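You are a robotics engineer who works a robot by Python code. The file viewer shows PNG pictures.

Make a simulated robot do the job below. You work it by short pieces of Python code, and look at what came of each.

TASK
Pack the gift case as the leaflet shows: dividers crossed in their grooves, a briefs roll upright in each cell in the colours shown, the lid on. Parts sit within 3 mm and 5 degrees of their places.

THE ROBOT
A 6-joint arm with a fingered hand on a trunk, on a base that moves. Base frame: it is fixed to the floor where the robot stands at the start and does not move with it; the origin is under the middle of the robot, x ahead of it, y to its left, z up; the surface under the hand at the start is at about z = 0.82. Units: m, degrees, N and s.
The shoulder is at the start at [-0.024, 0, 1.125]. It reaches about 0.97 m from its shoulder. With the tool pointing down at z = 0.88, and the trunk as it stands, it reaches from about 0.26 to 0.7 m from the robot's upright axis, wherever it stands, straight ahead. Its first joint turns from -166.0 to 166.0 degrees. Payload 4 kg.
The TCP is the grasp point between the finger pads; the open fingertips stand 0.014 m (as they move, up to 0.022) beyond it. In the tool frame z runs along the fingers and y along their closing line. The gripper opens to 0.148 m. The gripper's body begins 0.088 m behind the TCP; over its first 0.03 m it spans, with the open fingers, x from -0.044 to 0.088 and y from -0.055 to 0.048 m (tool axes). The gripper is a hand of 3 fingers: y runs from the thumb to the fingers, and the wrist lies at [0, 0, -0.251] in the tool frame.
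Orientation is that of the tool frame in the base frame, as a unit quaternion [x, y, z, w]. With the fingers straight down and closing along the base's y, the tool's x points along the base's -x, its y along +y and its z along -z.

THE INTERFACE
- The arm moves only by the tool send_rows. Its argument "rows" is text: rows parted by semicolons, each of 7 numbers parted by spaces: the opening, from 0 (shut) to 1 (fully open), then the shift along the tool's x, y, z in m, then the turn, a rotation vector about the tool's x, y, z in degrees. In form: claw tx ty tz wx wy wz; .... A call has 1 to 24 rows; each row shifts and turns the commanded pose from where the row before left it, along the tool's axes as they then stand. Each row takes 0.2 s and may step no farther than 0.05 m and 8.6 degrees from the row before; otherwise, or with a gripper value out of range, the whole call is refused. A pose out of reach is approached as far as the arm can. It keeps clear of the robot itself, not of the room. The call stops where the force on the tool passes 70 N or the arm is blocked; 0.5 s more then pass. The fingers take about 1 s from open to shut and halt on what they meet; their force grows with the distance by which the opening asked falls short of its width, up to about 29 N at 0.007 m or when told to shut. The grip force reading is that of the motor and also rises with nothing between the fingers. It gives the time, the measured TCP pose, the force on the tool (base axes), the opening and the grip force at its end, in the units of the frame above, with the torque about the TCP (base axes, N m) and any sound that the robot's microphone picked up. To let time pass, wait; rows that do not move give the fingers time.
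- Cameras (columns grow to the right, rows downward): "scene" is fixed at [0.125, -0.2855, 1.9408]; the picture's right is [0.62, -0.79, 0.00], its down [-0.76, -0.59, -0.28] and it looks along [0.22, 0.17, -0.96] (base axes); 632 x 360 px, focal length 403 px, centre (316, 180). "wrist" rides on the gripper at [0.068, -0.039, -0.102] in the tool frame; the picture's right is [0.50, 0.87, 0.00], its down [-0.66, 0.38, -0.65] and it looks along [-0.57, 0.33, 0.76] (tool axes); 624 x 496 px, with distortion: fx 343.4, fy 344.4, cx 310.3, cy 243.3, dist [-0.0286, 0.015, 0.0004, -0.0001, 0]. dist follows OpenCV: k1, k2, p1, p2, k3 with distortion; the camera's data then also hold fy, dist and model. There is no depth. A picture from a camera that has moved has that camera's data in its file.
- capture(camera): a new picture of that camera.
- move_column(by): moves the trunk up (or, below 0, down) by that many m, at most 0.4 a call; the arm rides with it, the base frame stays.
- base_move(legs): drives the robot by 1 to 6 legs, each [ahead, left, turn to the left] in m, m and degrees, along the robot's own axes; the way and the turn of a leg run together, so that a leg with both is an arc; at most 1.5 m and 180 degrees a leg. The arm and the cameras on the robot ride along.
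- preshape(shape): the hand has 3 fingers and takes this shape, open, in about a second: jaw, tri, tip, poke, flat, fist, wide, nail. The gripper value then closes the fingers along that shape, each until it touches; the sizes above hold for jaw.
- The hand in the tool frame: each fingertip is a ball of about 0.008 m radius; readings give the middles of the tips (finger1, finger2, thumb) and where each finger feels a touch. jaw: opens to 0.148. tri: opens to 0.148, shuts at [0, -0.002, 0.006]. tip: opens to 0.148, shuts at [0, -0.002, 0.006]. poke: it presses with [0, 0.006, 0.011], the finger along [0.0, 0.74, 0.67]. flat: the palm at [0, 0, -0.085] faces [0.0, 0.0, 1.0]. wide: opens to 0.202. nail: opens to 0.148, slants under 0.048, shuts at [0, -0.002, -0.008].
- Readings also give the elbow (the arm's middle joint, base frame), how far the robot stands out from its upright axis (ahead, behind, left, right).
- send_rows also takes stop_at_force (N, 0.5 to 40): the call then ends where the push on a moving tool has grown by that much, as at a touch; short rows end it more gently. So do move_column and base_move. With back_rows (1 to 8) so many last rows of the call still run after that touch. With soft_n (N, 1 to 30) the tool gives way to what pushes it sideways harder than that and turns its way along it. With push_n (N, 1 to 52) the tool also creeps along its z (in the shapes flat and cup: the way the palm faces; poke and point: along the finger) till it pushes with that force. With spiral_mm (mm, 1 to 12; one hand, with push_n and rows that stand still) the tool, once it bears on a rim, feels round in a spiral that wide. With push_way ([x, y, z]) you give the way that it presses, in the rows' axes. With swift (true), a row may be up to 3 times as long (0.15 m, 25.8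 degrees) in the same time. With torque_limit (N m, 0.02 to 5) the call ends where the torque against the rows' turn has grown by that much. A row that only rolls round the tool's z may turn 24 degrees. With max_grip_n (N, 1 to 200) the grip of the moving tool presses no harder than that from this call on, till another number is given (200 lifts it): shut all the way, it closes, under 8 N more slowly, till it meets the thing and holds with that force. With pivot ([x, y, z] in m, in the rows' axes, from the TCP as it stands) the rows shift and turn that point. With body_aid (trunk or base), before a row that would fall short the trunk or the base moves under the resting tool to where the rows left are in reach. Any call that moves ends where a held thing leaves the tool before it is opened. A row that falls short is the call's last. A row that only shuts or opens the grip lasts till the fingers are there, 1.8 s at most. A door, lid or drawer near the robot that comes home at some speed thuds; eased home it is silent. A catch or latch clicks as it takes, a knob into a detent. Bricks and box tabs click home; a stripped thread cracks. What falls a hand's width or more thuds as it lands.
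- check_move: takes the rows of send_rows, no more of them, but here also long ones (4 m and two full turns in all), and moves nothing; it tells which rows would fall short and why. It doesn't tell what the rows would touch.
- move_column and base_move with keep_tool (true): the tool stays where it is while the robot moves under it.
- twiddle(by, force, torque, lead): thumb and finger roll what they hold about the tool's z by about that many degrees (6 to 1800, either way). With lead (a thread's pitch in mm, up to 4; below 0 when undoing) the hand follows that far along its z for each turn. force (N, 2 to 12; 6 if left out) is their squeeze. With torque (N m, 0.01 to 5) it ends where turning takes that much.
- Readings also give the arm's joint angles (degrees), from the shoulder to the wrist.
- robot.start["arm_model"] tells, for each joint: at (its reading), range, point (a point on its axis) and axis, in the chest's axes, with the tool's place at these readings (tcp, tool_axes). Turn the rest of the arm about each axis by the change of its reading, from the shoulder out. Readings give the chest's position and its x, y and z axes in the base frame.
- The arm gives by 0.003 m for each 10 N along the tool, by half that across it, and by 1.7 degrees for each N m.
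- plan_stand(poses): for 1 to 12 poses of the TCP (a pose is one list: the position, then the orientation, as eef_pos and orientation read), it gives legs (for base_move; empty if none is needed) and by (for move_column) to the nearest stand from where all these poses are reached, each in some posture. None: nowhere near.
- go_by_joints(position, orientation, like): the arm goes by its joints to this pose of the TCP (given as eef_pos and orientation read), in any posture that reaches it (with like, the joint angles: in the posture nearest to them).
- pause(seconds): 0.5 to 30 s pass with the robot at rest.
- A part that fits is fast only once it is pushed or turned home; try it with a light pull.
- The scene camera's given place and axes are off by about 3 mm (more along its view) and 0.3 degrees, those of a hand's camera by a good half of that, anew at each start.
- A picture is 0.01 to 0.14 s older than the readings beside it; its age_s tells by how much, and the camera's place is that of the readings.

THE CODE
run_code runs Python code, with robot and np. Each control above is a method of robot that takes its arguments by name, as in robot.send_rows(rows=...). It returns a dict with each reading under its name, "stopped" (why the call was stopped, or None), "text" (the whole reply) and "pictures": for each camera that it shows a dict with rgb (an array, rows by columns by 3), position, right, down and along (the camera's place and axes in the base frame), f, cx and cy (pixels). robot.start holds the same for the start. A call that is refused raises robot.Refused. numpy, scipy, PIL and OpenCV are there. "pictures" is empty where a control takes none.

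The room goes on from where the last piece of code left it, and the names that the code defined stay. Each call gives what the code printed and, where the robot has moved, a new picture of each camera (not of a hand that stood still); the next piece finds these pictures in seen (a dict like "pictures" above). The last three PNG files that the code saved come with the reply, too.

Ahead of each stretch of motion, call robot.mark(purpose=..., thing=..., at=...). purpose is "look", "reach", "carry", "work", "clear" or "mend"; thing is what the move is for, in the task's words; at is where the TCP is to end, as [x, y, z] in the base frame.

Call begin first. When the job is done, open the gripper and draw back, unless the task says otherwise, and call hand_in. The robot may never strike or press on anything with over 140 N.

Request:
begin()

```text
The code runs in /workdir/runs/start0.
clock: 0.0
eef_pos: [0.2362, -0.252, 1.1205]
orientation: [0.0, 1.0, -0.001, 0.0]
contact_force: [0.7, -0.7, -0.2]
torque: [0.01, 0.0, -0.02]
width: 0.1477
finger_force: 0.1
shape: jaw
fingertips: [[0.0707, 0.0408, 0.0062], [-0.0704, 0.0413, 0.0064], [0.0, -0.0824, 0.0053]]
joint angles: [48.2, -5.0, 0.0, 117.8, 6.4, 62.3, -140.9]
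elbow: [0.0288, -0.0006, 1.4998]
trunk travel left (down, up): [-0.275, 0.042]
robot x, y, heading: [-0.0012, -0.0001, 0.2]
stands out: [0.319, 0.278, 0.352, 0.343]
chest position: [-0.0546, -0.0001, 1.1296]
chest axes: [[0.9912, 0.0, -0.1322], [0.0, 1.0, 0.0], [0.1322, 0.0, 0.9912]]
at 0 s; pictures: scene, wrist
```

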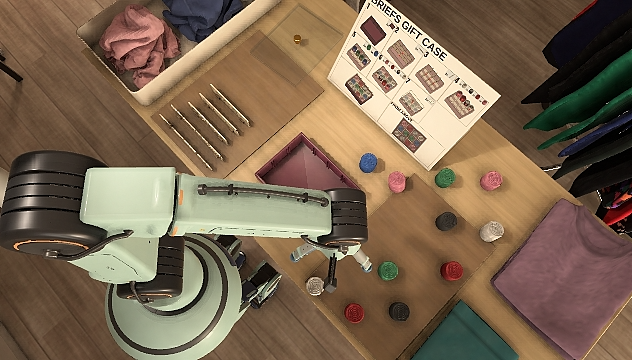

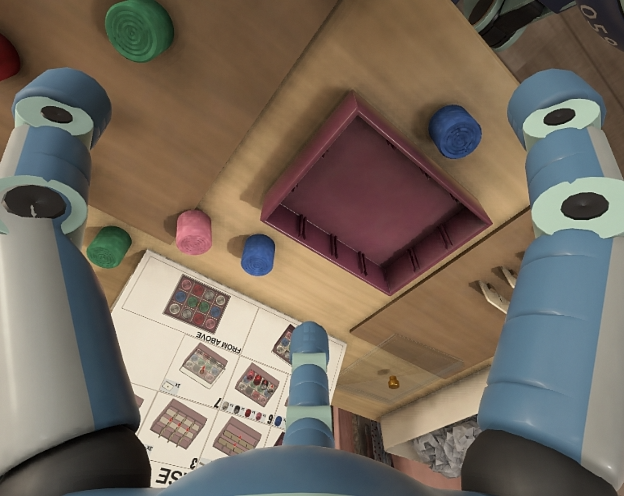

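```python
from PIL import Image
import cv2, json
S=robot.start
print(S.keys())
for k,v in S.items():
    if k not in('pictures','text'): print(k,v)
for c,p in S['pictures'].items():
    print(c,{k:(v if k!='rgb' else v.shape) for k,v in p.items()})
def up(rgb,box,s,name):
    x0,y0,x1,y1=box
    im=cv2.resize(rgb[y0:y1,x0:x1],None,fx=s,fy=s,interpolation=cv2.INTER_CUBIC)
    Image.fromarray(im).save(name)
sc=S['pictures']['scene']['rgb']; wr=S['pictures']['wrist']['rgb']
up(sc,(320,0,520,180),6,'a.png')
up(sc,(130,0,380,200),5,'b.png')
up(np.ascontiguousarray(wr[::-1,::-1]),(260,0,530,260),4,'c.png')
```

```text
dict_keys(['stopped', 'text', 'clock', 'eef_pos', 'orientation', 'contact_force', 'torque', 'width', 'finger_force', 'shape', 'fingertips', 'joint angles', 'elbow', 'trunk travel left (down, up)', 'robot x, y, heading', 'stands out', 'chest position', 'chest axes', 'pictures', 'arm_model'])
stopped None
clock 0.0
eef_pos [0.2362, -0.252, 1.1205]
orientation [0.0, 1.0, -0.001, 0.0]
contact_force [0.7, -0.7, -0.2]
torque [0.01, 0.0, -0.02]
width 0.1477
finger_force 0.1
shape jaw
fingertips [[0.0707, 0.0408, 0.0062], [-0.0704, 0.0413, 0.0064], [0.0, -0.0824, 0.0053]]
joint angles [48.2, -5.0, 0.0, 117.8, 6.4, 62.3, -140.9]
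elbow [0.0288, -0.0006, 1.4998]
trunk travel left (down, up) [-0.275, 0.042]
robot x, y, heading [-0.0012, -0.0001, 0.2]
stands out [0.319, 0.278, 0.352, 0.343]
chest position [-0.0546, -0.0001, 1.1296]
chest axes [[0.9912, 0.0, -0.1322], [0.0, 1.0, 0.0], [0.1322, 0.0, 0.9912]]
arm_model {'at': [48.18, -5.0, 0.0, 117.8, 6.4, 62.25, -140.92], 'range': [[-164.0, 164.0], [-84.0, 118.0], [0.0, 0.0], [2.0, 147.0], [-164.0, 164.0], [-115.0, 115.0], [-172.0, 172.0]], 'point': [[0.03, 0.0, -0.1675], [0.03, 0.0, 0.0], [0.0235, 0.0073, 0.1119], [0.0335, -0.0039, 0.3763], [0.1113, -0.0909, 0.3685], [0.2558, -0.2523, 0.2774], [0.265, -0.2523, 0.208]], 'axis': [[0.0, 0.0, -1.0], [0.7452, 0.6668, 0.0], [0.0, 0.0, 0.0], [0.7452, 0.6668, 0.0], [0.6147, -0.687, -0.3876], [0.7694, 0.6305, 0.1027], [0.1324, 0.0, -0.9912]], 'slides': [False, False, False, False, False, False, False], 'tcp': [0.289, -0.2523, 0.0289], 'tool_axes': [[-0.9912, 0.0, -0.1324], [0.0, 1.0, 0.0], [0.1324, 0.0, -0.9912]]}
scene {'position': array([ 0.125 , -0.2855,  1.9408]), 'right': array([ 0.6168, -0.7872,  0.    ]), 'down': array([-0.756 , -0.5923, -0.2786]), 'along': array([ 0.2193,  0.1719, -0.9604]), 'f': 403.4, 'cx': 316.0, 'cy': 180.0, 'age_s': 0.045, 'rgb': (360, 632, 3)}
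wrist {'position': array([ 0.1677, -0.2921,  1.223 ]), 'right': array([-0.501 ,  0.8654,  0.0014]), 'down': array([0.6551, 0.3781, 0.6542]), 'along': array([ 0.5656,  0.3287, -0.7564]), 'f': 343.4, 'cx': 310.3, 'cy': 243.3, 'fy': 344.4, 'dist': array([-0.0286,  0.015 ,  0.0004, -0.0001,  0.    ]), 'model': 'radial', 'age_s': 0.033, 'rgb': (496, 624, 3)}
at 0 s; pictures: a.png, b.png, c.png
```

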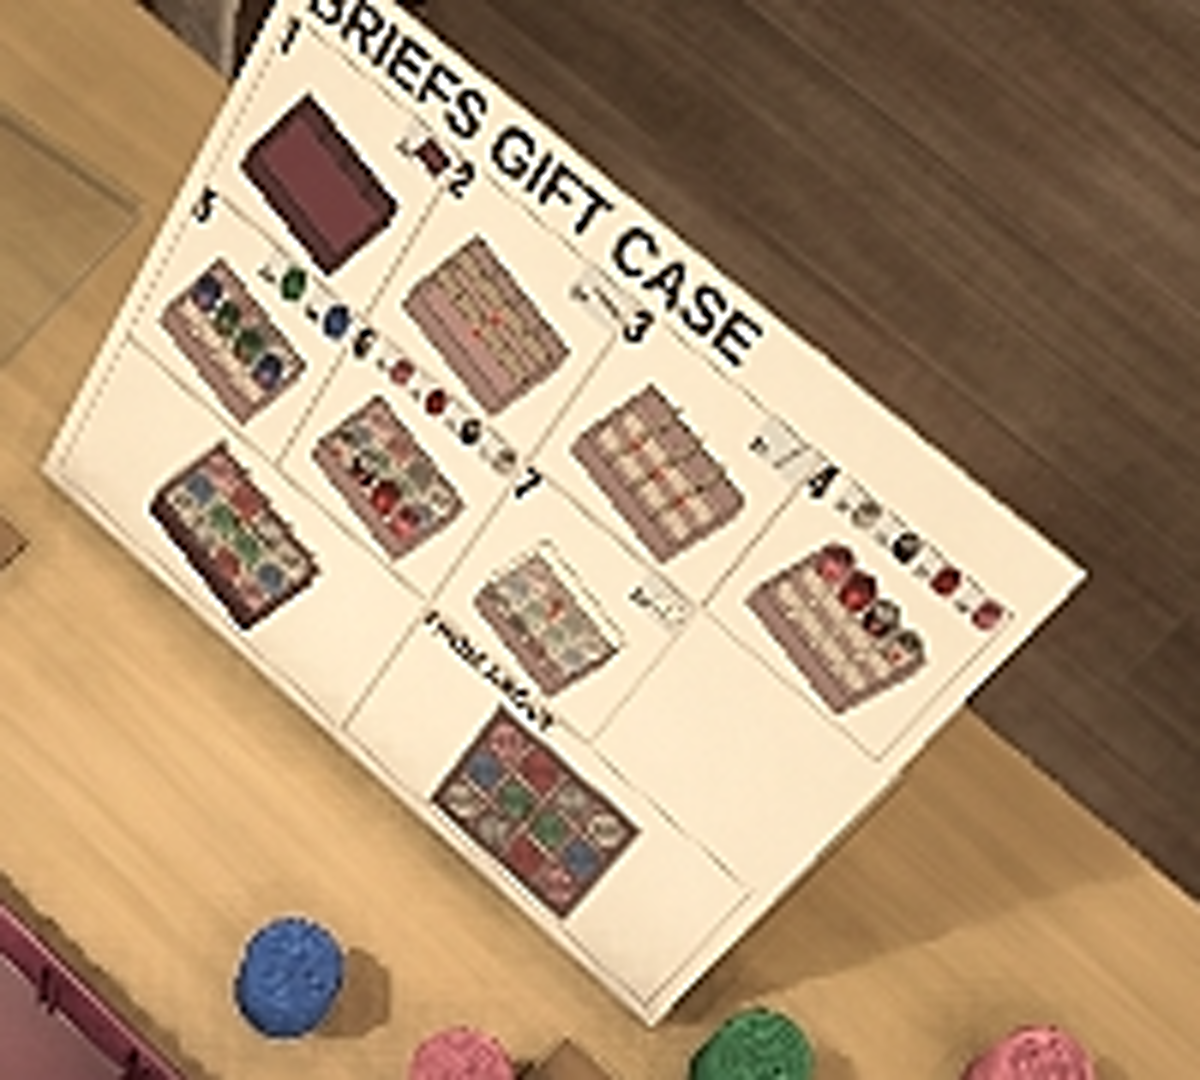

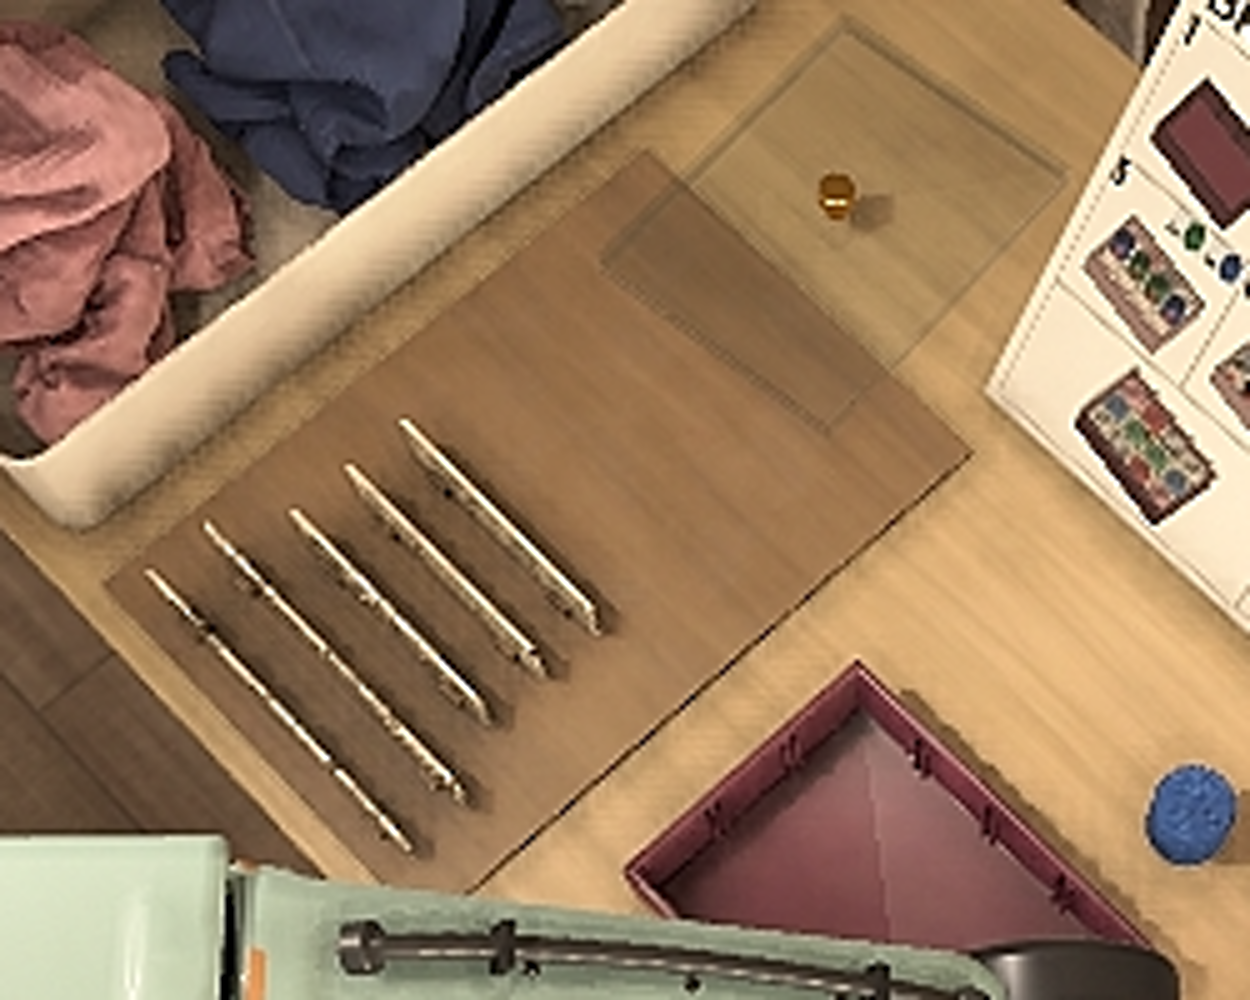

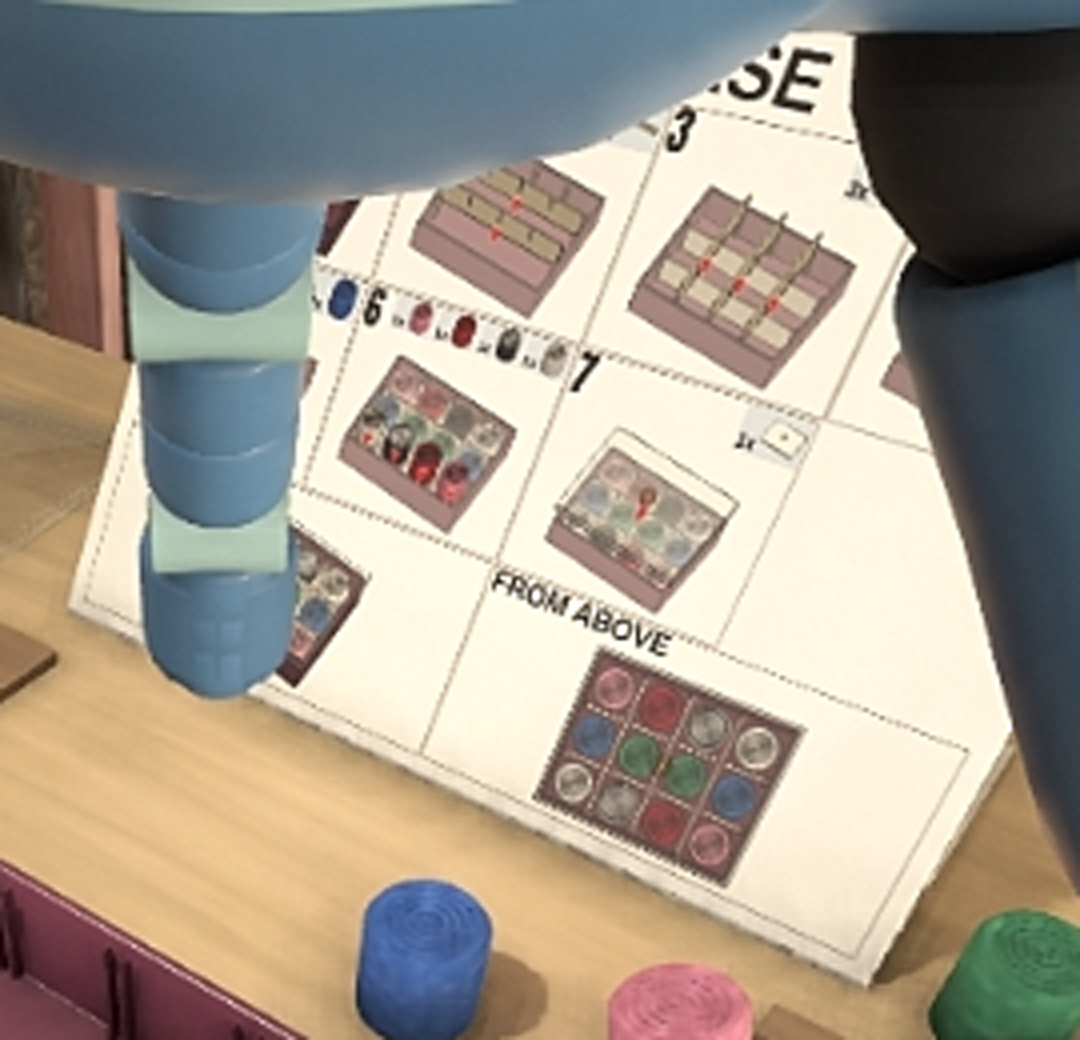

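```python
from scipy.spatial.transform import Rotation as Rot
from scipy.optimize import least_squares
np.set_printoptions(precision=4,suppress=True,linewidth=160)
def camR(p):
    R=np.array([p['right'],p['down'],p['along']],float)
    u,s,vt=np.linalg.svd(R); return u@vt
def proj(p,X):
    X=np.asarray(X,float); sh=X.shape
    Y=(X.reshape(-1,3)-p['position'])@camR(p).T
    x=Y[:,0]/Y[:,2]; y=Y[:,1]/Y[:,2]
    if 'dist' in p:
        k1,k2,p1,p2,k3=p['dist']; r2=x*x+y*y; c=1+k1*r2+k2*r2*r2+k3*r2**3
        x,y=x*c+2*p1*x*y+p2*(r2+2*x*x), y*c+p1*(r2+2*y*y)+2*p2*x*y
    uv=np.stack([p['f']*x+p['cx'],p.get('fy',p['f'])*y+p['cy']],-1)
    uv[Y[:,2]<=0]=-1e4
    return uv.reshape(sh[:-1]+(2,))
def ray(p,uv):
    uv=np.asarray(uv,float).reshape(-1,2)
    K=np.array([[p['f'],0,p['cx']],[0,p.get('fy',p['f']),p['cy']],[0,0,1]])
    n=cv2.undistortPoints(uv.reshape(-1,1,2),K,np.array(p.get('dist',np.zeros(5)),float)).reshape(-1,2)
    d=np.c_[n,np.ones(len(n))]@camR(p)
    return d/np.linalg.norm(d,axis=1,keepdims=True)
def onz(p,uv,z):
    d=ray(p,uv); t=(z-p['position'][2])/d[:,2]
    return (p['position']+t[:,None]*d).squeeze()
def tri(obs):
    A=np.zeros((3,3));b=np.zeros(3)
    for p,uv in obs:
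        d=ray(p,uv)[0]; M=np.eye(3)-np.outer(d,d); A+=M; b+=M@p['position']
    X=np.linalg.solve(A,b)
    return X,[proj(p,X)-uv for p,uv in obs]
def ortho(p,xr,yr,z,res,name=None,grid=0.05):
    xs=np.arange(xr[1],xr[0],-res); ys=np.arange(yr[1],yr[0],-res)
    X=np.stack(list(np.meshgrid(xs,ys,indexing='ij'))+[np.full((len(xs),len(ys)),z)],-1)
    uv=proj(p,X).astype(np.float32)
    im=cv2.remap(p['rgb'],uv[...,0],uv[...,1],cv2.INTER_CUBIC)
    if grid:
        for x in np.arange(np.ceil(xr[0]/grid)*grid,xr[1],grid):
            r=int(round((xr[1]-x)/res)); im[r:r+1,::4]=(0,255,255); cv2.putText(im,'%.3f'%x,(2,r-2),0,0.4,(255,255,0),1)
        for y in np.arange(np.ceil(yr[0]/grid)*grid,yr[1],grid):
            c=int(round((yr[1]-y)/res)); im[::4,c:c+1]=(0,255,255); cv2.putText(im,'%.3f'%y,(c+2,12),0,0.4,(255,255,0),1)
    if name: Image.fromarray(im).save(name)
    return im
P0s=S['pictures']['scene']; P0w=S['pictures']['wrist']
ortho(P0s,(0.1,0.85),(-0.6,0.6),0.82,0.001,'a.png',0.1)
ortho(P0w,(0.1,0.85),(-0.6,0.6),0.82,0.001,'b.png',0.1)
up(wr,(230,70,540,330),4,'c.png')
```

```text
at 0 s; pictures: a.png, b.png, c.png
```

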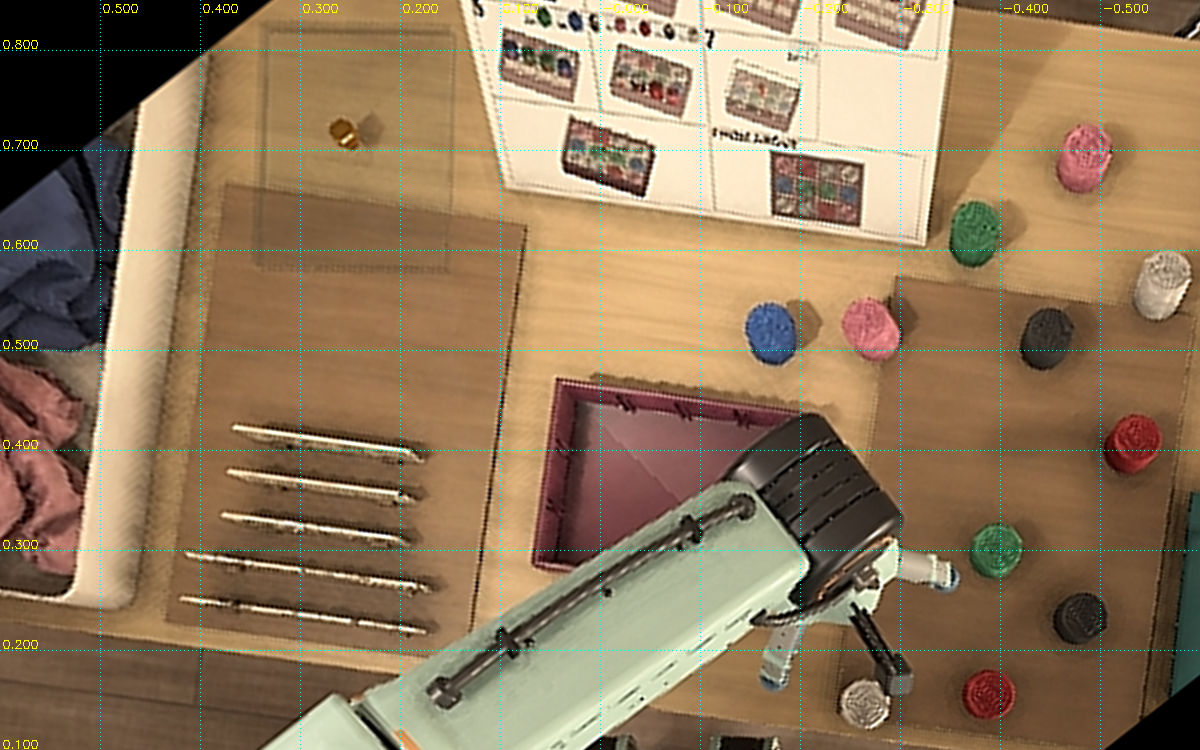

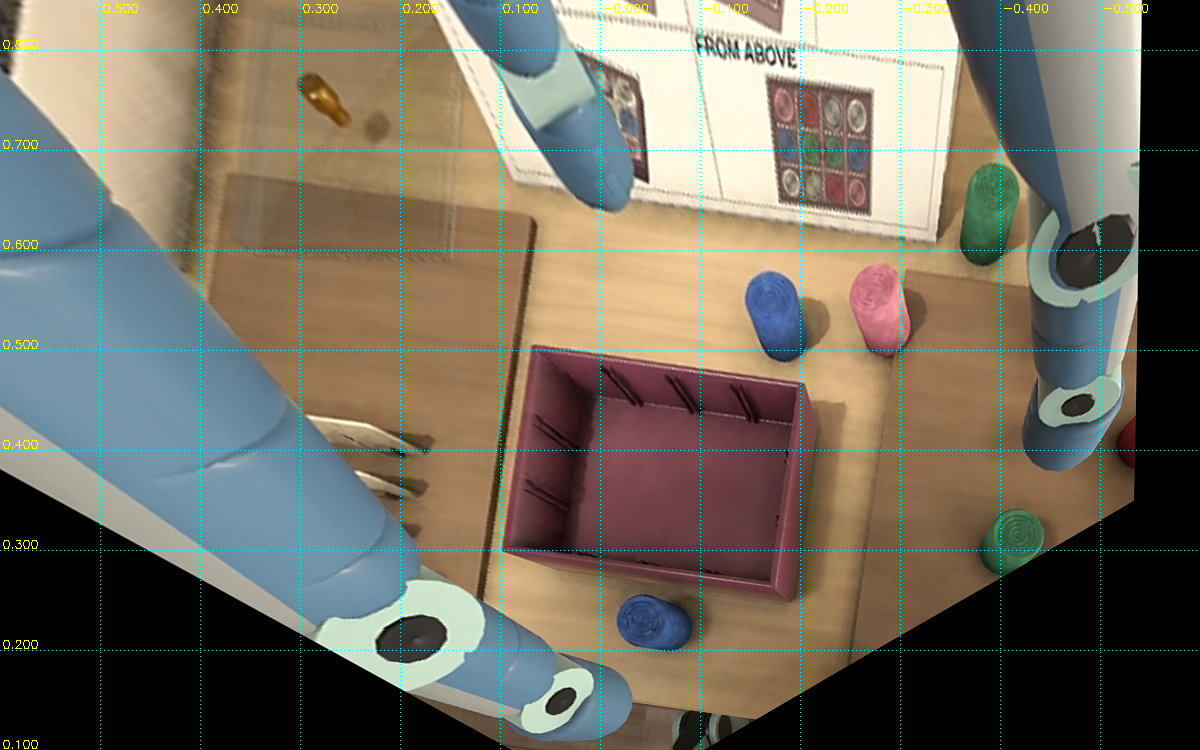

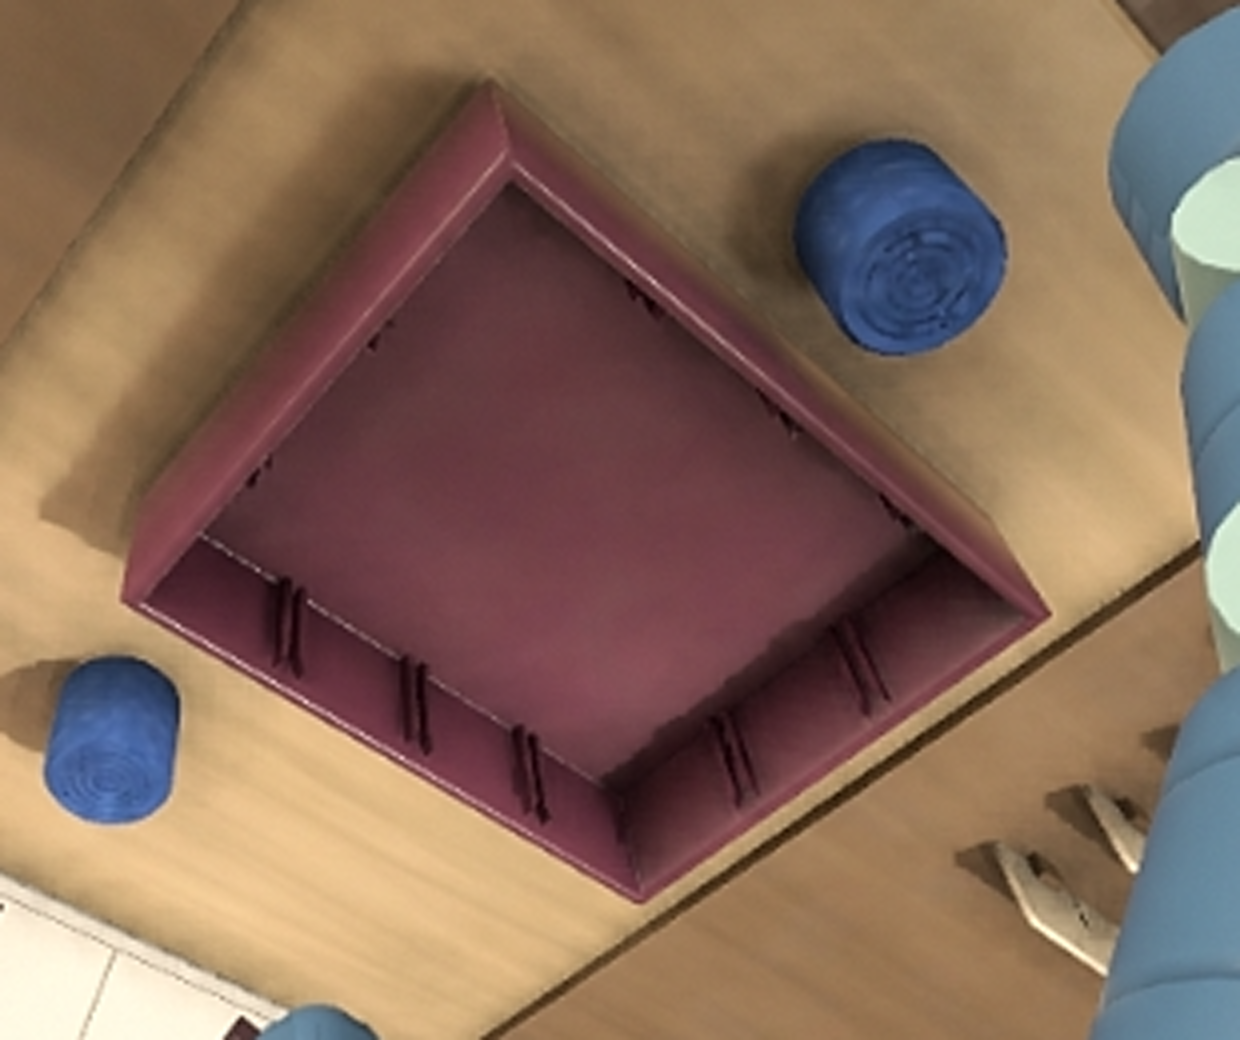

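```python
def px(X,Y,x0,y0,s): return np.array([x0+(X+0.5)/s-0.5,y0+(Y+0.5)/s-0.5])
w=lambda X,Y:px(X,Y,230,70,4); s_=lambda X,Y:px(X,Y,130,0,5)+0.5
print(tri([(P0w,w(640,902)),(P0s,s_(857,659))]))
print(tri([(P0w,w(1051,613)),(P0s,s_(624,873))]))
for z in (0.865,0.87,0.875,0.88):
    C=onz(P0w,[w(510,155),w(1051,613),w(640,902),w(122,598)],z)
    print(z,C[:,:2].round(4).tolist(),np.linalg.norm(C-np.roll(C,1,0),axis=1))
print(onz(P0w,[w(490,80),w(990,515),w(135,510)],0.82))
# averaged scene captures for lower noise
caps=[robot.capture(camera='scene')['pictures']['scene'] for i in range(8)]
avg=np.mean([c['rgb'] for c in caps],0).astype(np.uint8)
P0s_avg=dict(caps[0]); P0s_avg['rgb']=avg
up(avg,(150,75,260,180),10,'a.png')
ortho(P0s_avg,(0.18,0.48),(0.12,0.46),0.86,0.0003,'b.png',0.05)
up(avg,(240,0,350,95),10,'c.png')
print(robot.capture(camera='scene')['clock'] if 'clock' in robot.capture(camera='scene') else '')
```

```text
(array([0.4596, 0.025 , 0.8697]), [array([ 2.2389, -0.559 ]), array([ 1.2205, -0.2345])])
(array([0.2793, 0.0476, 0.8721]), [array([ 1.9331, -1.2258]), array([ 0.8013, -0.5649])])
0.865 [[0.2521, -0.1867], [0.2843, 0.054], [0.4663, 0.027], [0.4322, -0.2138]] [0.1821 0.2428 0.184  0.2432]
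0.87 [[0.2509, -0.1882], [0.2827, 0.0491], [0.4622, 0.0226], [0.4285, -0.2149]] [0.1795 0.2394 0.1815 0.2398]
0.875 [[0.2497, -0.1897], [0.281, 0.0443], [0.458, 0.0181], [0.4248, -0.216]] [0.177  0.2361 0.1789 0.2364]
0.88 [[0.2486, -0.1911], [0.2794, 0.0395], [0.4538, 0.0136], [0.4211, -0.2171]] [0.1744 0.2327 0.1763 0.233 ]
[[ 0.2484 -0.1904  0.82  ]
 [ 0.28    0.0442  0.82  ]
 [ 0.4284 -0.216   0.82  ]]
at 0 s; pictures: a.png, b.png, c.png
```

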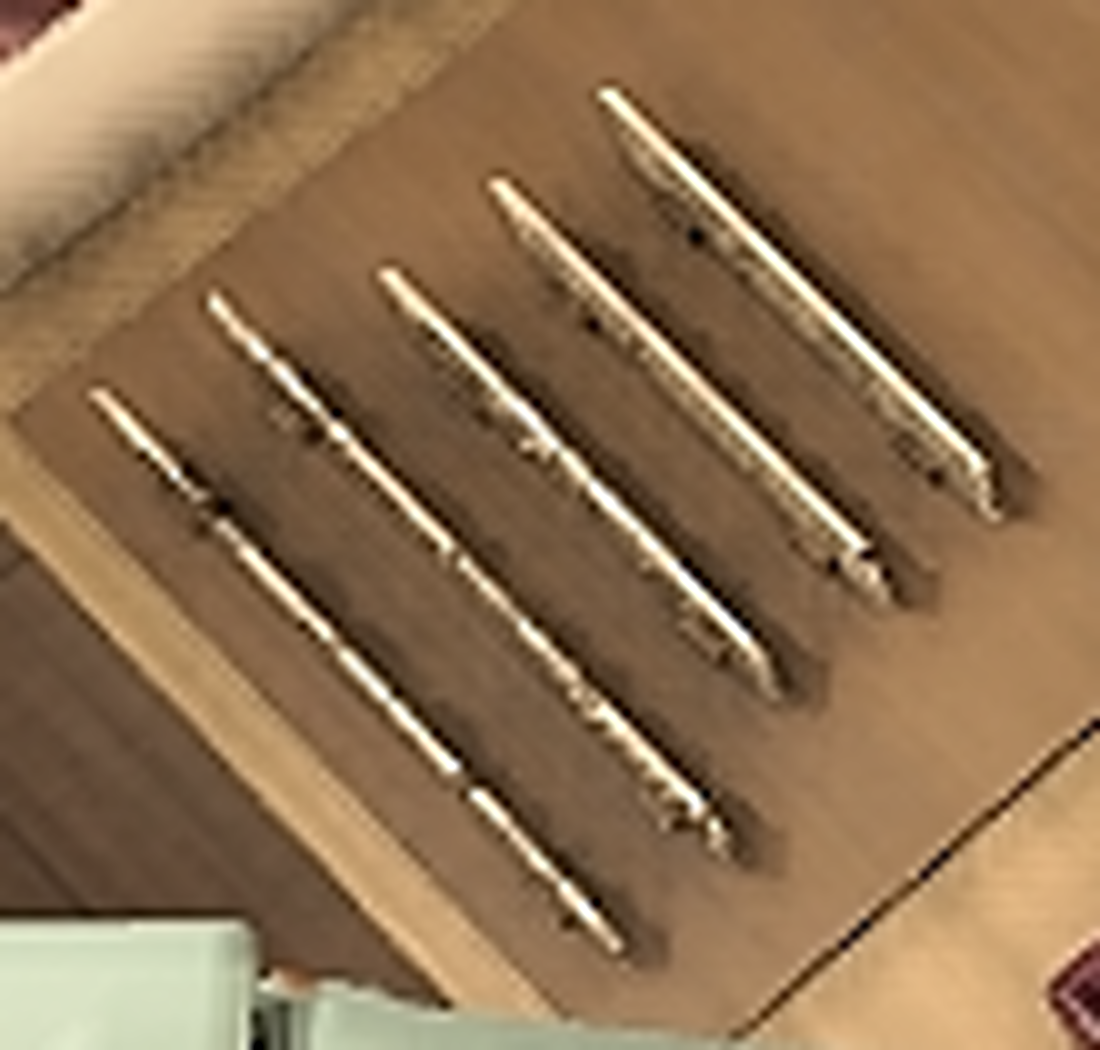

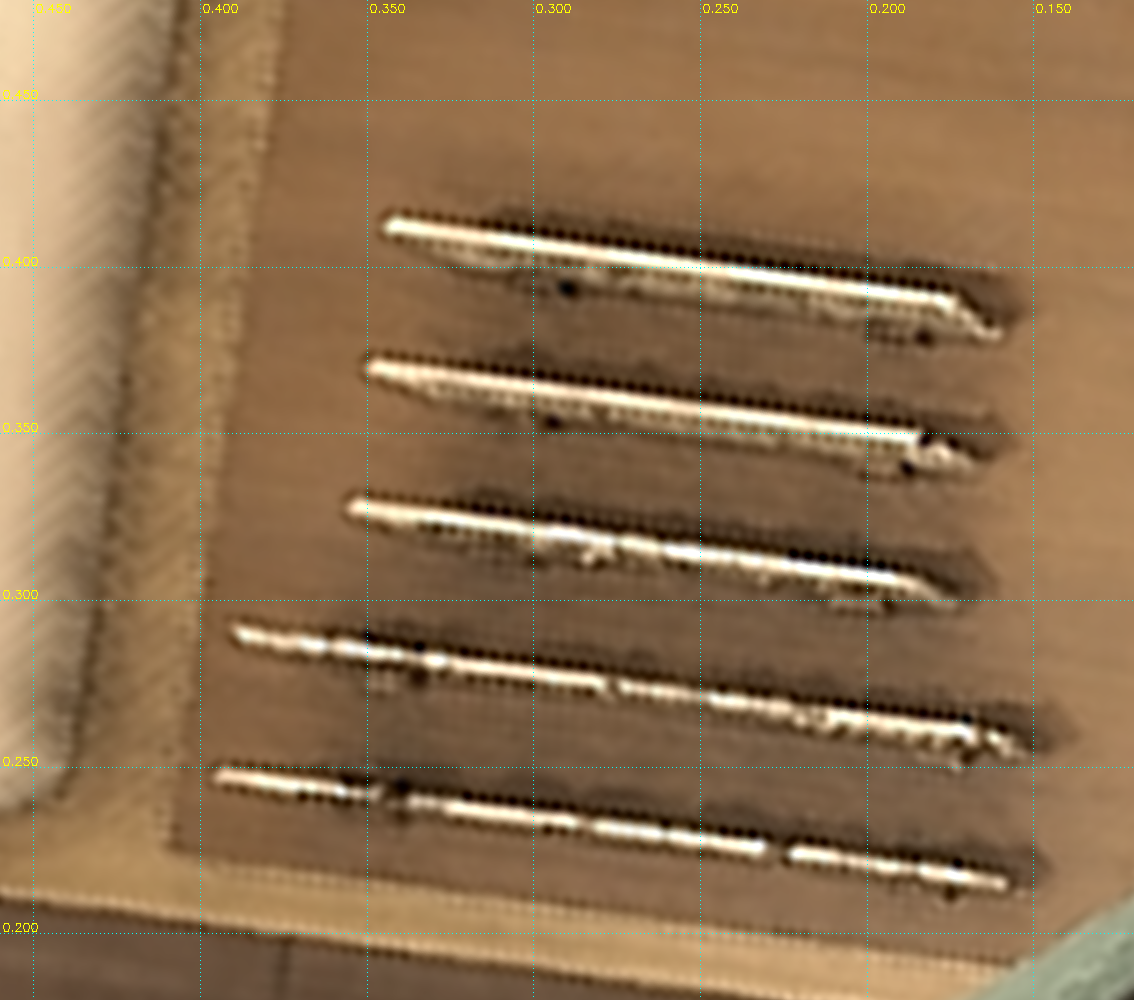

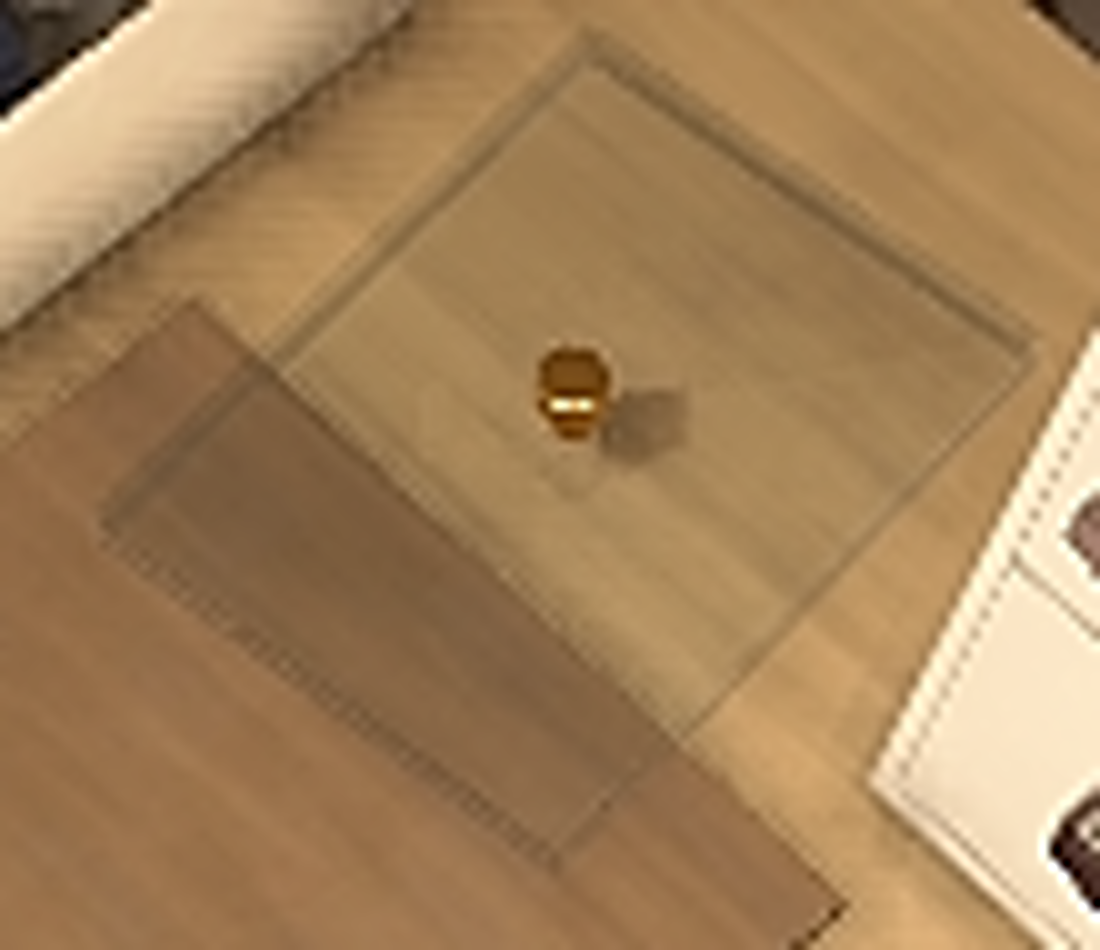

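```python
def pose(r): return np.array(r['eef_pos'],float),Rot.from_quat(r['orientation'])
p,R=pose(S)
im=cv2.resize(wr,None,fx=2,fy=2,interpolation=cv2.INTER_CUBIC)
for t in S['fingertips']:
    X=p+R.apply(t); uv=proj(P0w,X); d=(X-P0w['position'])@P0w['along']
    cv2.circle(im,tuple(np.round(uv*2+0.5).astype(int)),int(2*343*0.008/d),(255,0,0),1)
Image.fromarray(im).save('a.png')
up(avg,(295,140,515,335),5,'b.png')
up(wr,(70,190,300,290),5,'c.png')
```

```text
at 0 s; pictures: a.png, b.png, c.png
```

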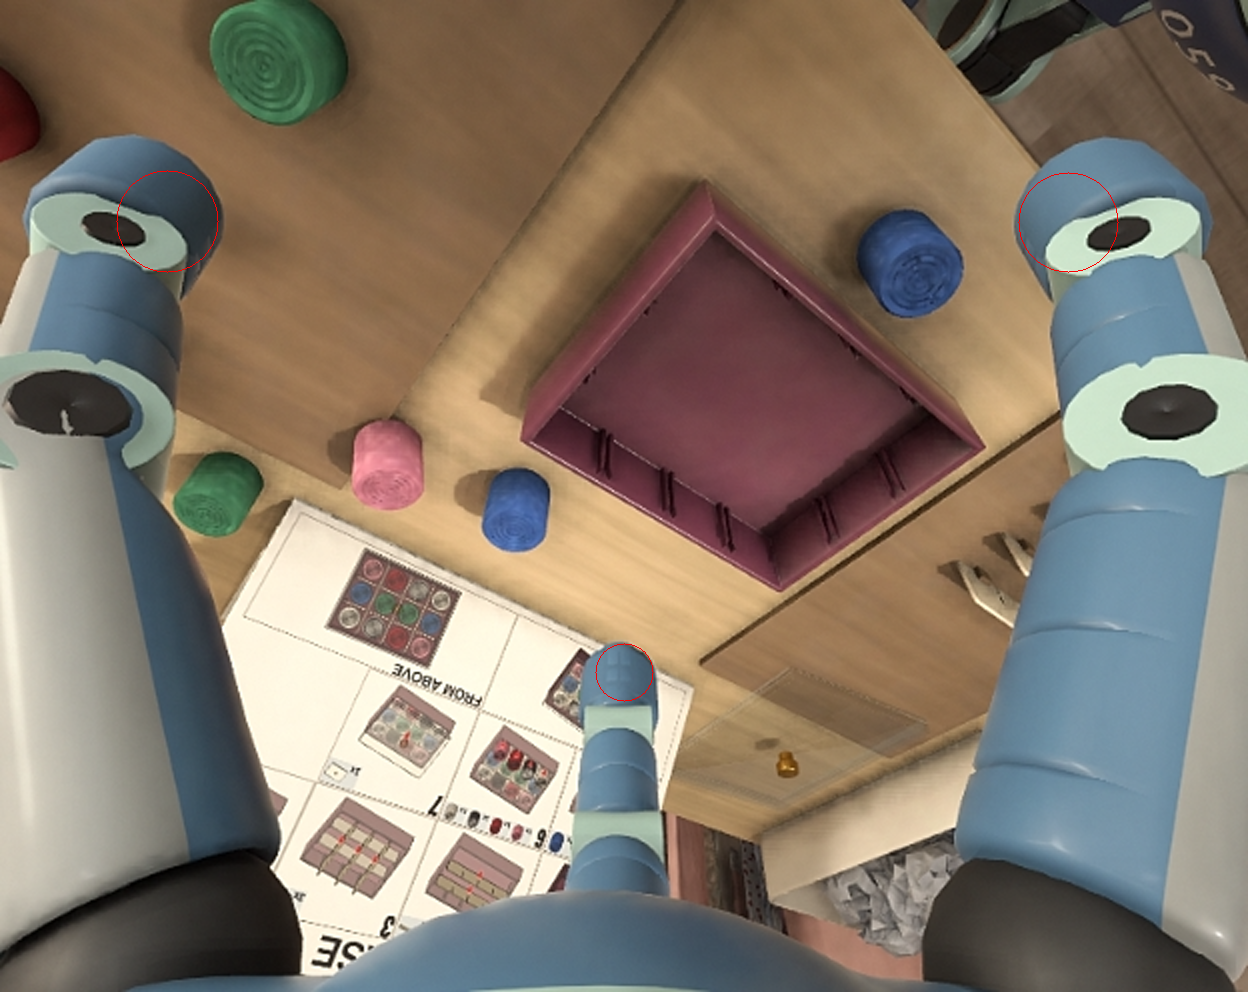

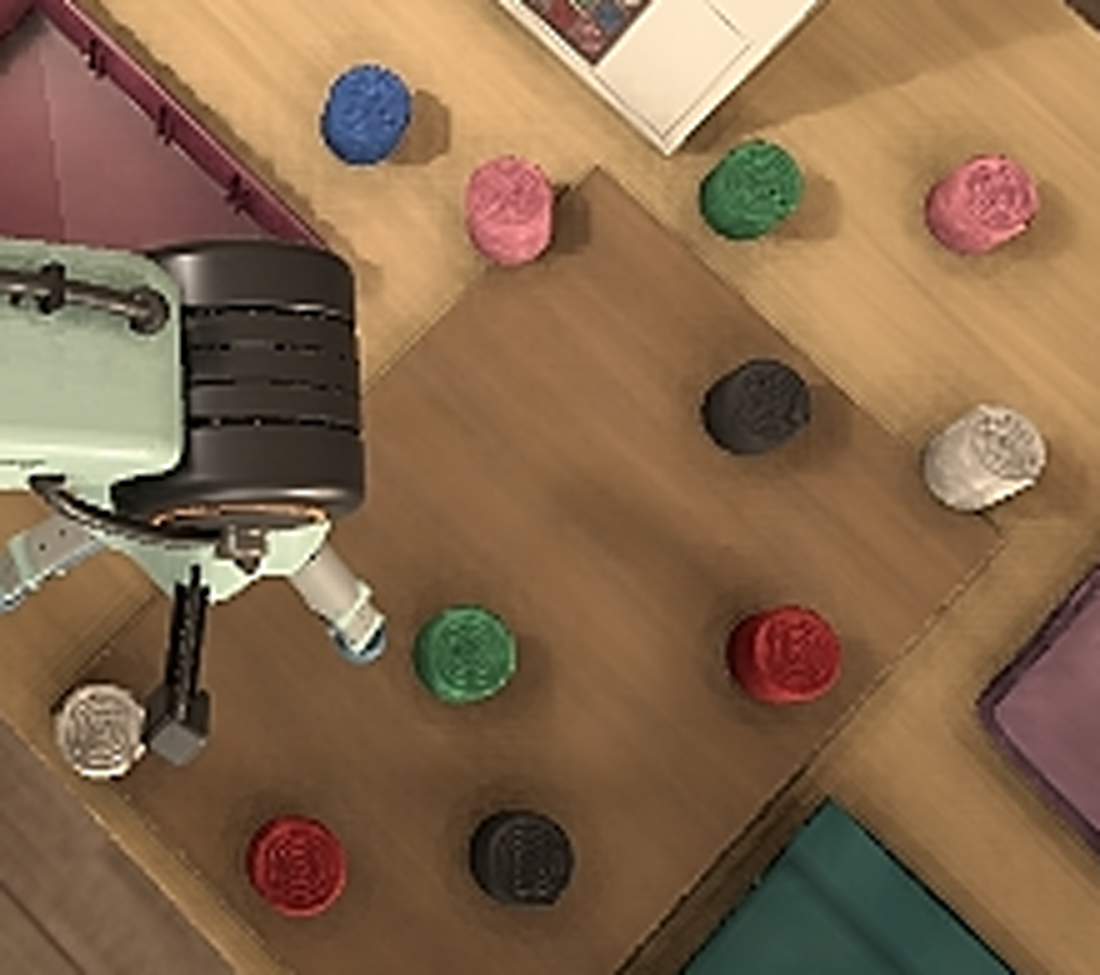

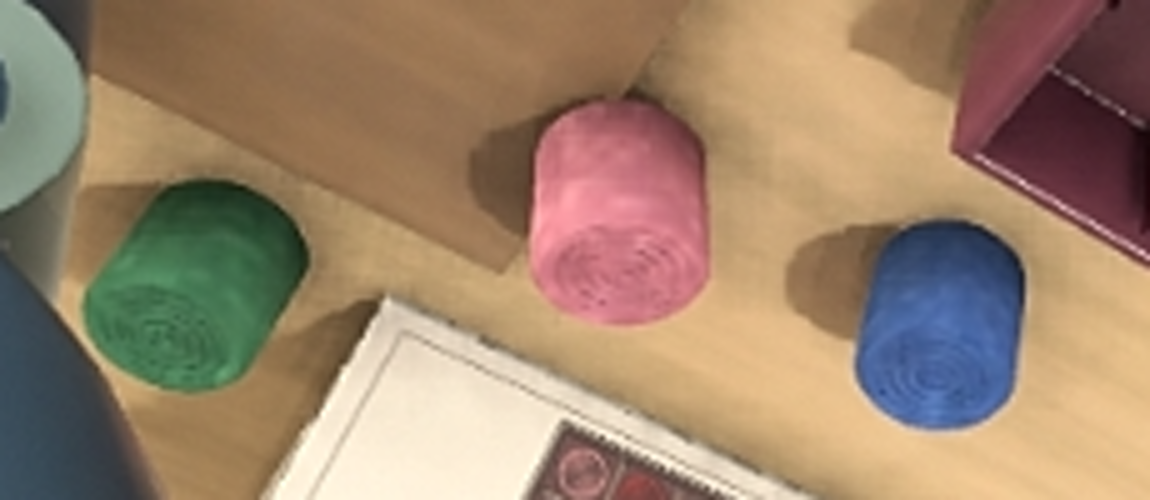

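```python
import pickle
from scipy.interpolate import CubicSpline, PchipInterpolator
R0=Rot.from_quat([0,1,0,0])
def Ry(yaw): return Rot.from_euler('z',yaw,degrees=True)*R0
def yaw_of(R):
    x=-R.apply([1,0,0]); return np.degrees(np.arctan2(x[1],x[0]))
p0,Rs0=pose(S)
CAM_t=Rs0.inv().apply(P0w['position']-p0); CAM_R=Rs0.inv().as_matrix()@camR(P0w).T
print(CAM_t,CAM_R.T)
def fakecam(p,R):
    M=R.as_matrix()@CAM_R
    d=dict(P0w); d.update(position=p+R.apply(CAM_t),right=M[:,0],down=M[:,1],along=M[:,2]); return d
class St: pass
st=St(); st.p=p0.copy(); st.R=Rs0; st.g=1.0; st.last=S
LOG=[]
def rows_from(poses,p=None,R=None):
    p=st.p if p is None else p; R=st.R if R is None else R
    out=[]
    for q,Q,g in poses:
        t=R.inv().apply(q-p); w=(R.inv()*Q).as_rotvec(degrees=True)
        out.append('%.4f %.5f %.5f %.5f %.3f %.3f %.3f'%(g,*t,*w)); p,R=q,Q
    return '; '.join(out)
def plan(wps,vmax=0.045,wmax=8.2,n=None,gwin=(0,1),ramp=2.0):
    # wps: list of (pos, R, g); smooth path from the commanded pose through them
    Ps=np.array([st.p]+[np.array(w[0],float) for w in wps]); Rs=[st.R]+[w[1] for w in wps]; G=np.array([st.g]+[w[2] for w in wps])
    rv=[np.zeros(3)]
    for a,b in zip(Rs[:-1],Rs[1:]): rv.append(rv[-1]+(b*a.inv()).as_rotvec(degrees=True))
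    rv=np.array(rv)
    seg=np.maximum(np.linalg.norm(np.diff(Ps,axis=0),axis=1)/vmax,np.linalg.norm(np.diff(rv,axis=0),axis=1)/wmax)+1e-6
    u=np.r_[0,np.cumsum(seg)]
    fP=PchipInterpolator(u,Ps); fR=PchipInterpolator(u,rv); fG=PchipInterpolator(u,G)
    uu=np.linspace(0,u[-1],600)
    c=np.maximum(np.linalg.norm(np.diff(fP(uu),axis=0),axis=1)/vmax,np.linalg.norm(np.diff(fR(uu),axis=0),axis=1)/wmax)+1e-9
    c=np.r_[0,np.cumsum(c)]; L=c[-1]
    N=n or max(1,int(np.ceil(L+min(ramp,L*0.8))))
    t=np.linspace(0,N,N*20+1); rp=max(1e-3,min(ramp,N/2.0))
    v=np.minimum(1,np.minimum(t,N-t)/rp)+1e-9; s=np.r_[0,np.cumsum((v[1:]+v[:-1])/2)]; s=s/s[-1]*L
    us=np.interp(s[20::20],c,uu)
    out=[(fP(x),Rot.from_rotvec(fR(x),degrees=True)*Rs[0],float(np.clip(fG(x),0,1))) for x in us]
    out[-1]=(Ps[-1],Rs[-1],float(G[-1]))
    return out
def show(r):
    p,R=pose(r); z=R.apply([0,0,1])
    print('t=%.1f p=%s yaw=%.2f tilt=(%.2f,%.2f) F=%s T=%s w=%.4f gf=%.1f stop=%s'%(r['clock'],p,yaw_of(R),np.degrees(z[0]),np.degrees(z[1]),r['contact_force'],r['torque'],r['width'],r['finger_force'],r['stopped']))
    print('   err mm',((p-st.p)*1000).round(1),'rot',(R*st.R.inv()).as_rotvec(degrees=True).round(2),'q',r['joint angles'],'tips',r['fingertips'])
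    for l in r['text'].split('\n'):
        if any(k in l for k in('sound','touch','short','heard','mean','feel')): print('   ',l)
def run(poses,**kw):
    for i in range(0,len(poses),24):
        ch=poses[i:i+24]
        r=robot.send_rows(rows=rows_from(ch),**kw)
        st.p,st.R,st.g=np.array(ch[-1][0]),ch[-1][1],ch[-1][2]
        st.last=r; LOG.append(r); show(r)
        if r['stopped']:
            st.p,st.R=pose(r); break
    return r
def snap(cam='wrist',n=6):
    cs=[robot.capture(camera=cam)['pictures'][cam] for i in range(n)]
    d=dict(cs[-1]); d['rgb']=np.mean([c['rgb'] for c in cs],0).round().astype(np.uint8); d['tcp']=pose(st.last); d['tips']=st.last['fingertips']
    return d
Cc=np.array([[0.2497,-0.1897,.874],[0.281,0.0443,.874],[0.458,0.0181,.874],[0.4248,-0.216,.874]])
for p_,y_ in (((0.29,-0.03,1.03),-42),((0.30,0.0,1.02),-50),((0.28,-0.05,1.04),-40)):
    print(p_,y_,proj(fakecam(np.array(p_),Ry(y_)),Cc).round().tolist())
pl=plan([((0.29,-0.03,1.03),Ry(-45),1.0)])
print(len(pl)); print(robot.check_move(rows=rows_from(pl))['text'])
print(robot.check_move(rows=rows_from([(np.array((0.29,-0.03,1.03)),Ry(-45),1.0),(np.array((0.235,0.275,0.95)),Ry(-97.7),0.3),(np.array((0.235,0.275,0.85)),Ry(-97.7),0.3)]))['text'])
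```

```text
[ 0.0685 -0.0403 -0.1024] [[ 0.501   0.8654 -0.0032]
 [-0.6551  0.3768 -0.6549]
 [-0.5656  0.3302  0.7557]]
(0.29, -0.03, 1.03) -42 [[80.0, 84.0], [414.0, 55.0], [390.0, 251.0], [163.0, 262.0]]
(0.3, 0.0, 1.02) -50 [[46.0, 123.0], [365.0, 44.0], [383.0, 248.0], [160.0, 283.0]]
(0.28, -0.05, 1.04) -40 [[117.0, 81.0], [439.0, 66.0], [403.0, 251.0], [181.0, 256.0]]
8
every row is in reach
fingertips at the last pose, as now bent (base frame): [[0.269, 0.049, 1.024], [0.369, -0.051, 1.024], [0.232, -0.088, 1.024]]
every row is in reach
fingertips at the last pose, as now bent (base frame): [[0.285, 0.34, 0.845], [0.266, 0.199, 0.844], [0.154, 0.286, 0.844]]
at 0 s; pictures: scene, wrist
```

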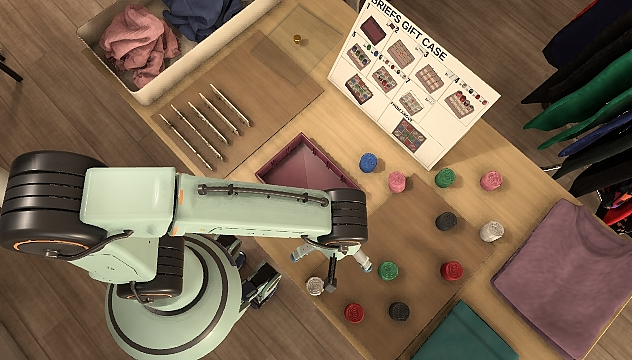

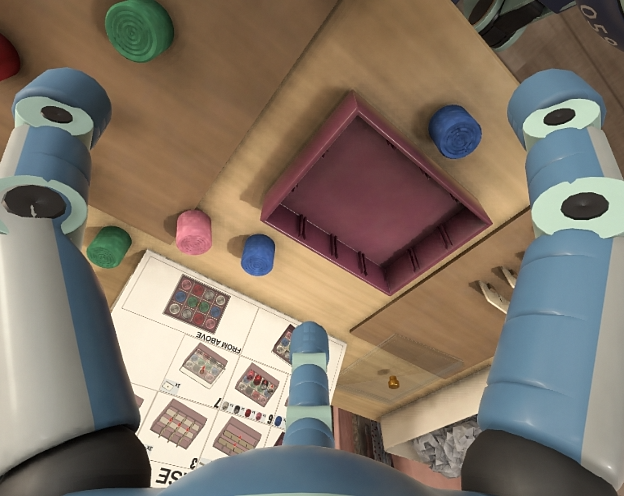

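```python
W0=snap(); S0=snap('scene')
robot.mark(purpose='reach',thing='first long divider',at=[0.232,0.275,0.86])
r=run(plan([((0.275,-0.055,1.04),Ry(-40),1.0)]))
print(r['text'])
W1=snap()
up(W1['rgb'],(100,40,480,300),3,'a.png')
```

```text
t=1.8 p=[ 0.2753 -0.0553  1.0406] yaw=-39.77 tilt=(-0.15,-0.07) F=[-0.1, 0.9, -0.2] T=[0.02, 0.0, 0.03] w=0.1477 gf=0.1 stop=None
   err mm [ 0.3 -0.3  0.6] rot [-0.07  0.15  0.23] q [11.3, -9.0, 0.0, 134.9, 1.8, 46.9, -62.5] tips [[0.0707, 0.0408, 0.0062], [-0.0704, 0.0413, 0.0064], [0.0, -0.0824, 0.0053]]
clock: 1.8
eef_pos: [0.2753, -0.0553, 1.0406]
orientation: [0.34, 0.94, -0.001, -0.001]
contact_force: [-0.1, 0.9, -0.2]
torque: [0.02, 0.0, 0.03]
width: 0.1477
finger_force: 0.1
shape: jaw
fingertips: [[0.0707, 0.0408, 0.0062], [-0.0704, 0.0413, 0.0064], [0.0, -0.0824, 0.0053]]
joint angles: [11.3, -9.0, 0.0, 134.9, 1.8, 46.9, -62.5]
elbow: [0.0058, 0.0051, 1.5003]
joints allow a turn about the tool's z of: [230.0, -110.0]
trunk travel left (down, up): [-0.275, 0.042]
robot x, y, heading: [-0.0012, -0.0001, 0.2]
stands out: [0.366, 0.278, 0.352, 0.26]
chest position: [-0.0545, -0.0001, 1.1296]
chest axes: [[0.9912, 0.0, -0.1323], [0.0, 1.0, 0.0], [0.1323, 0.0, 0.9912]]
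at 2 s; pictures: scene, wrist, a.png
```

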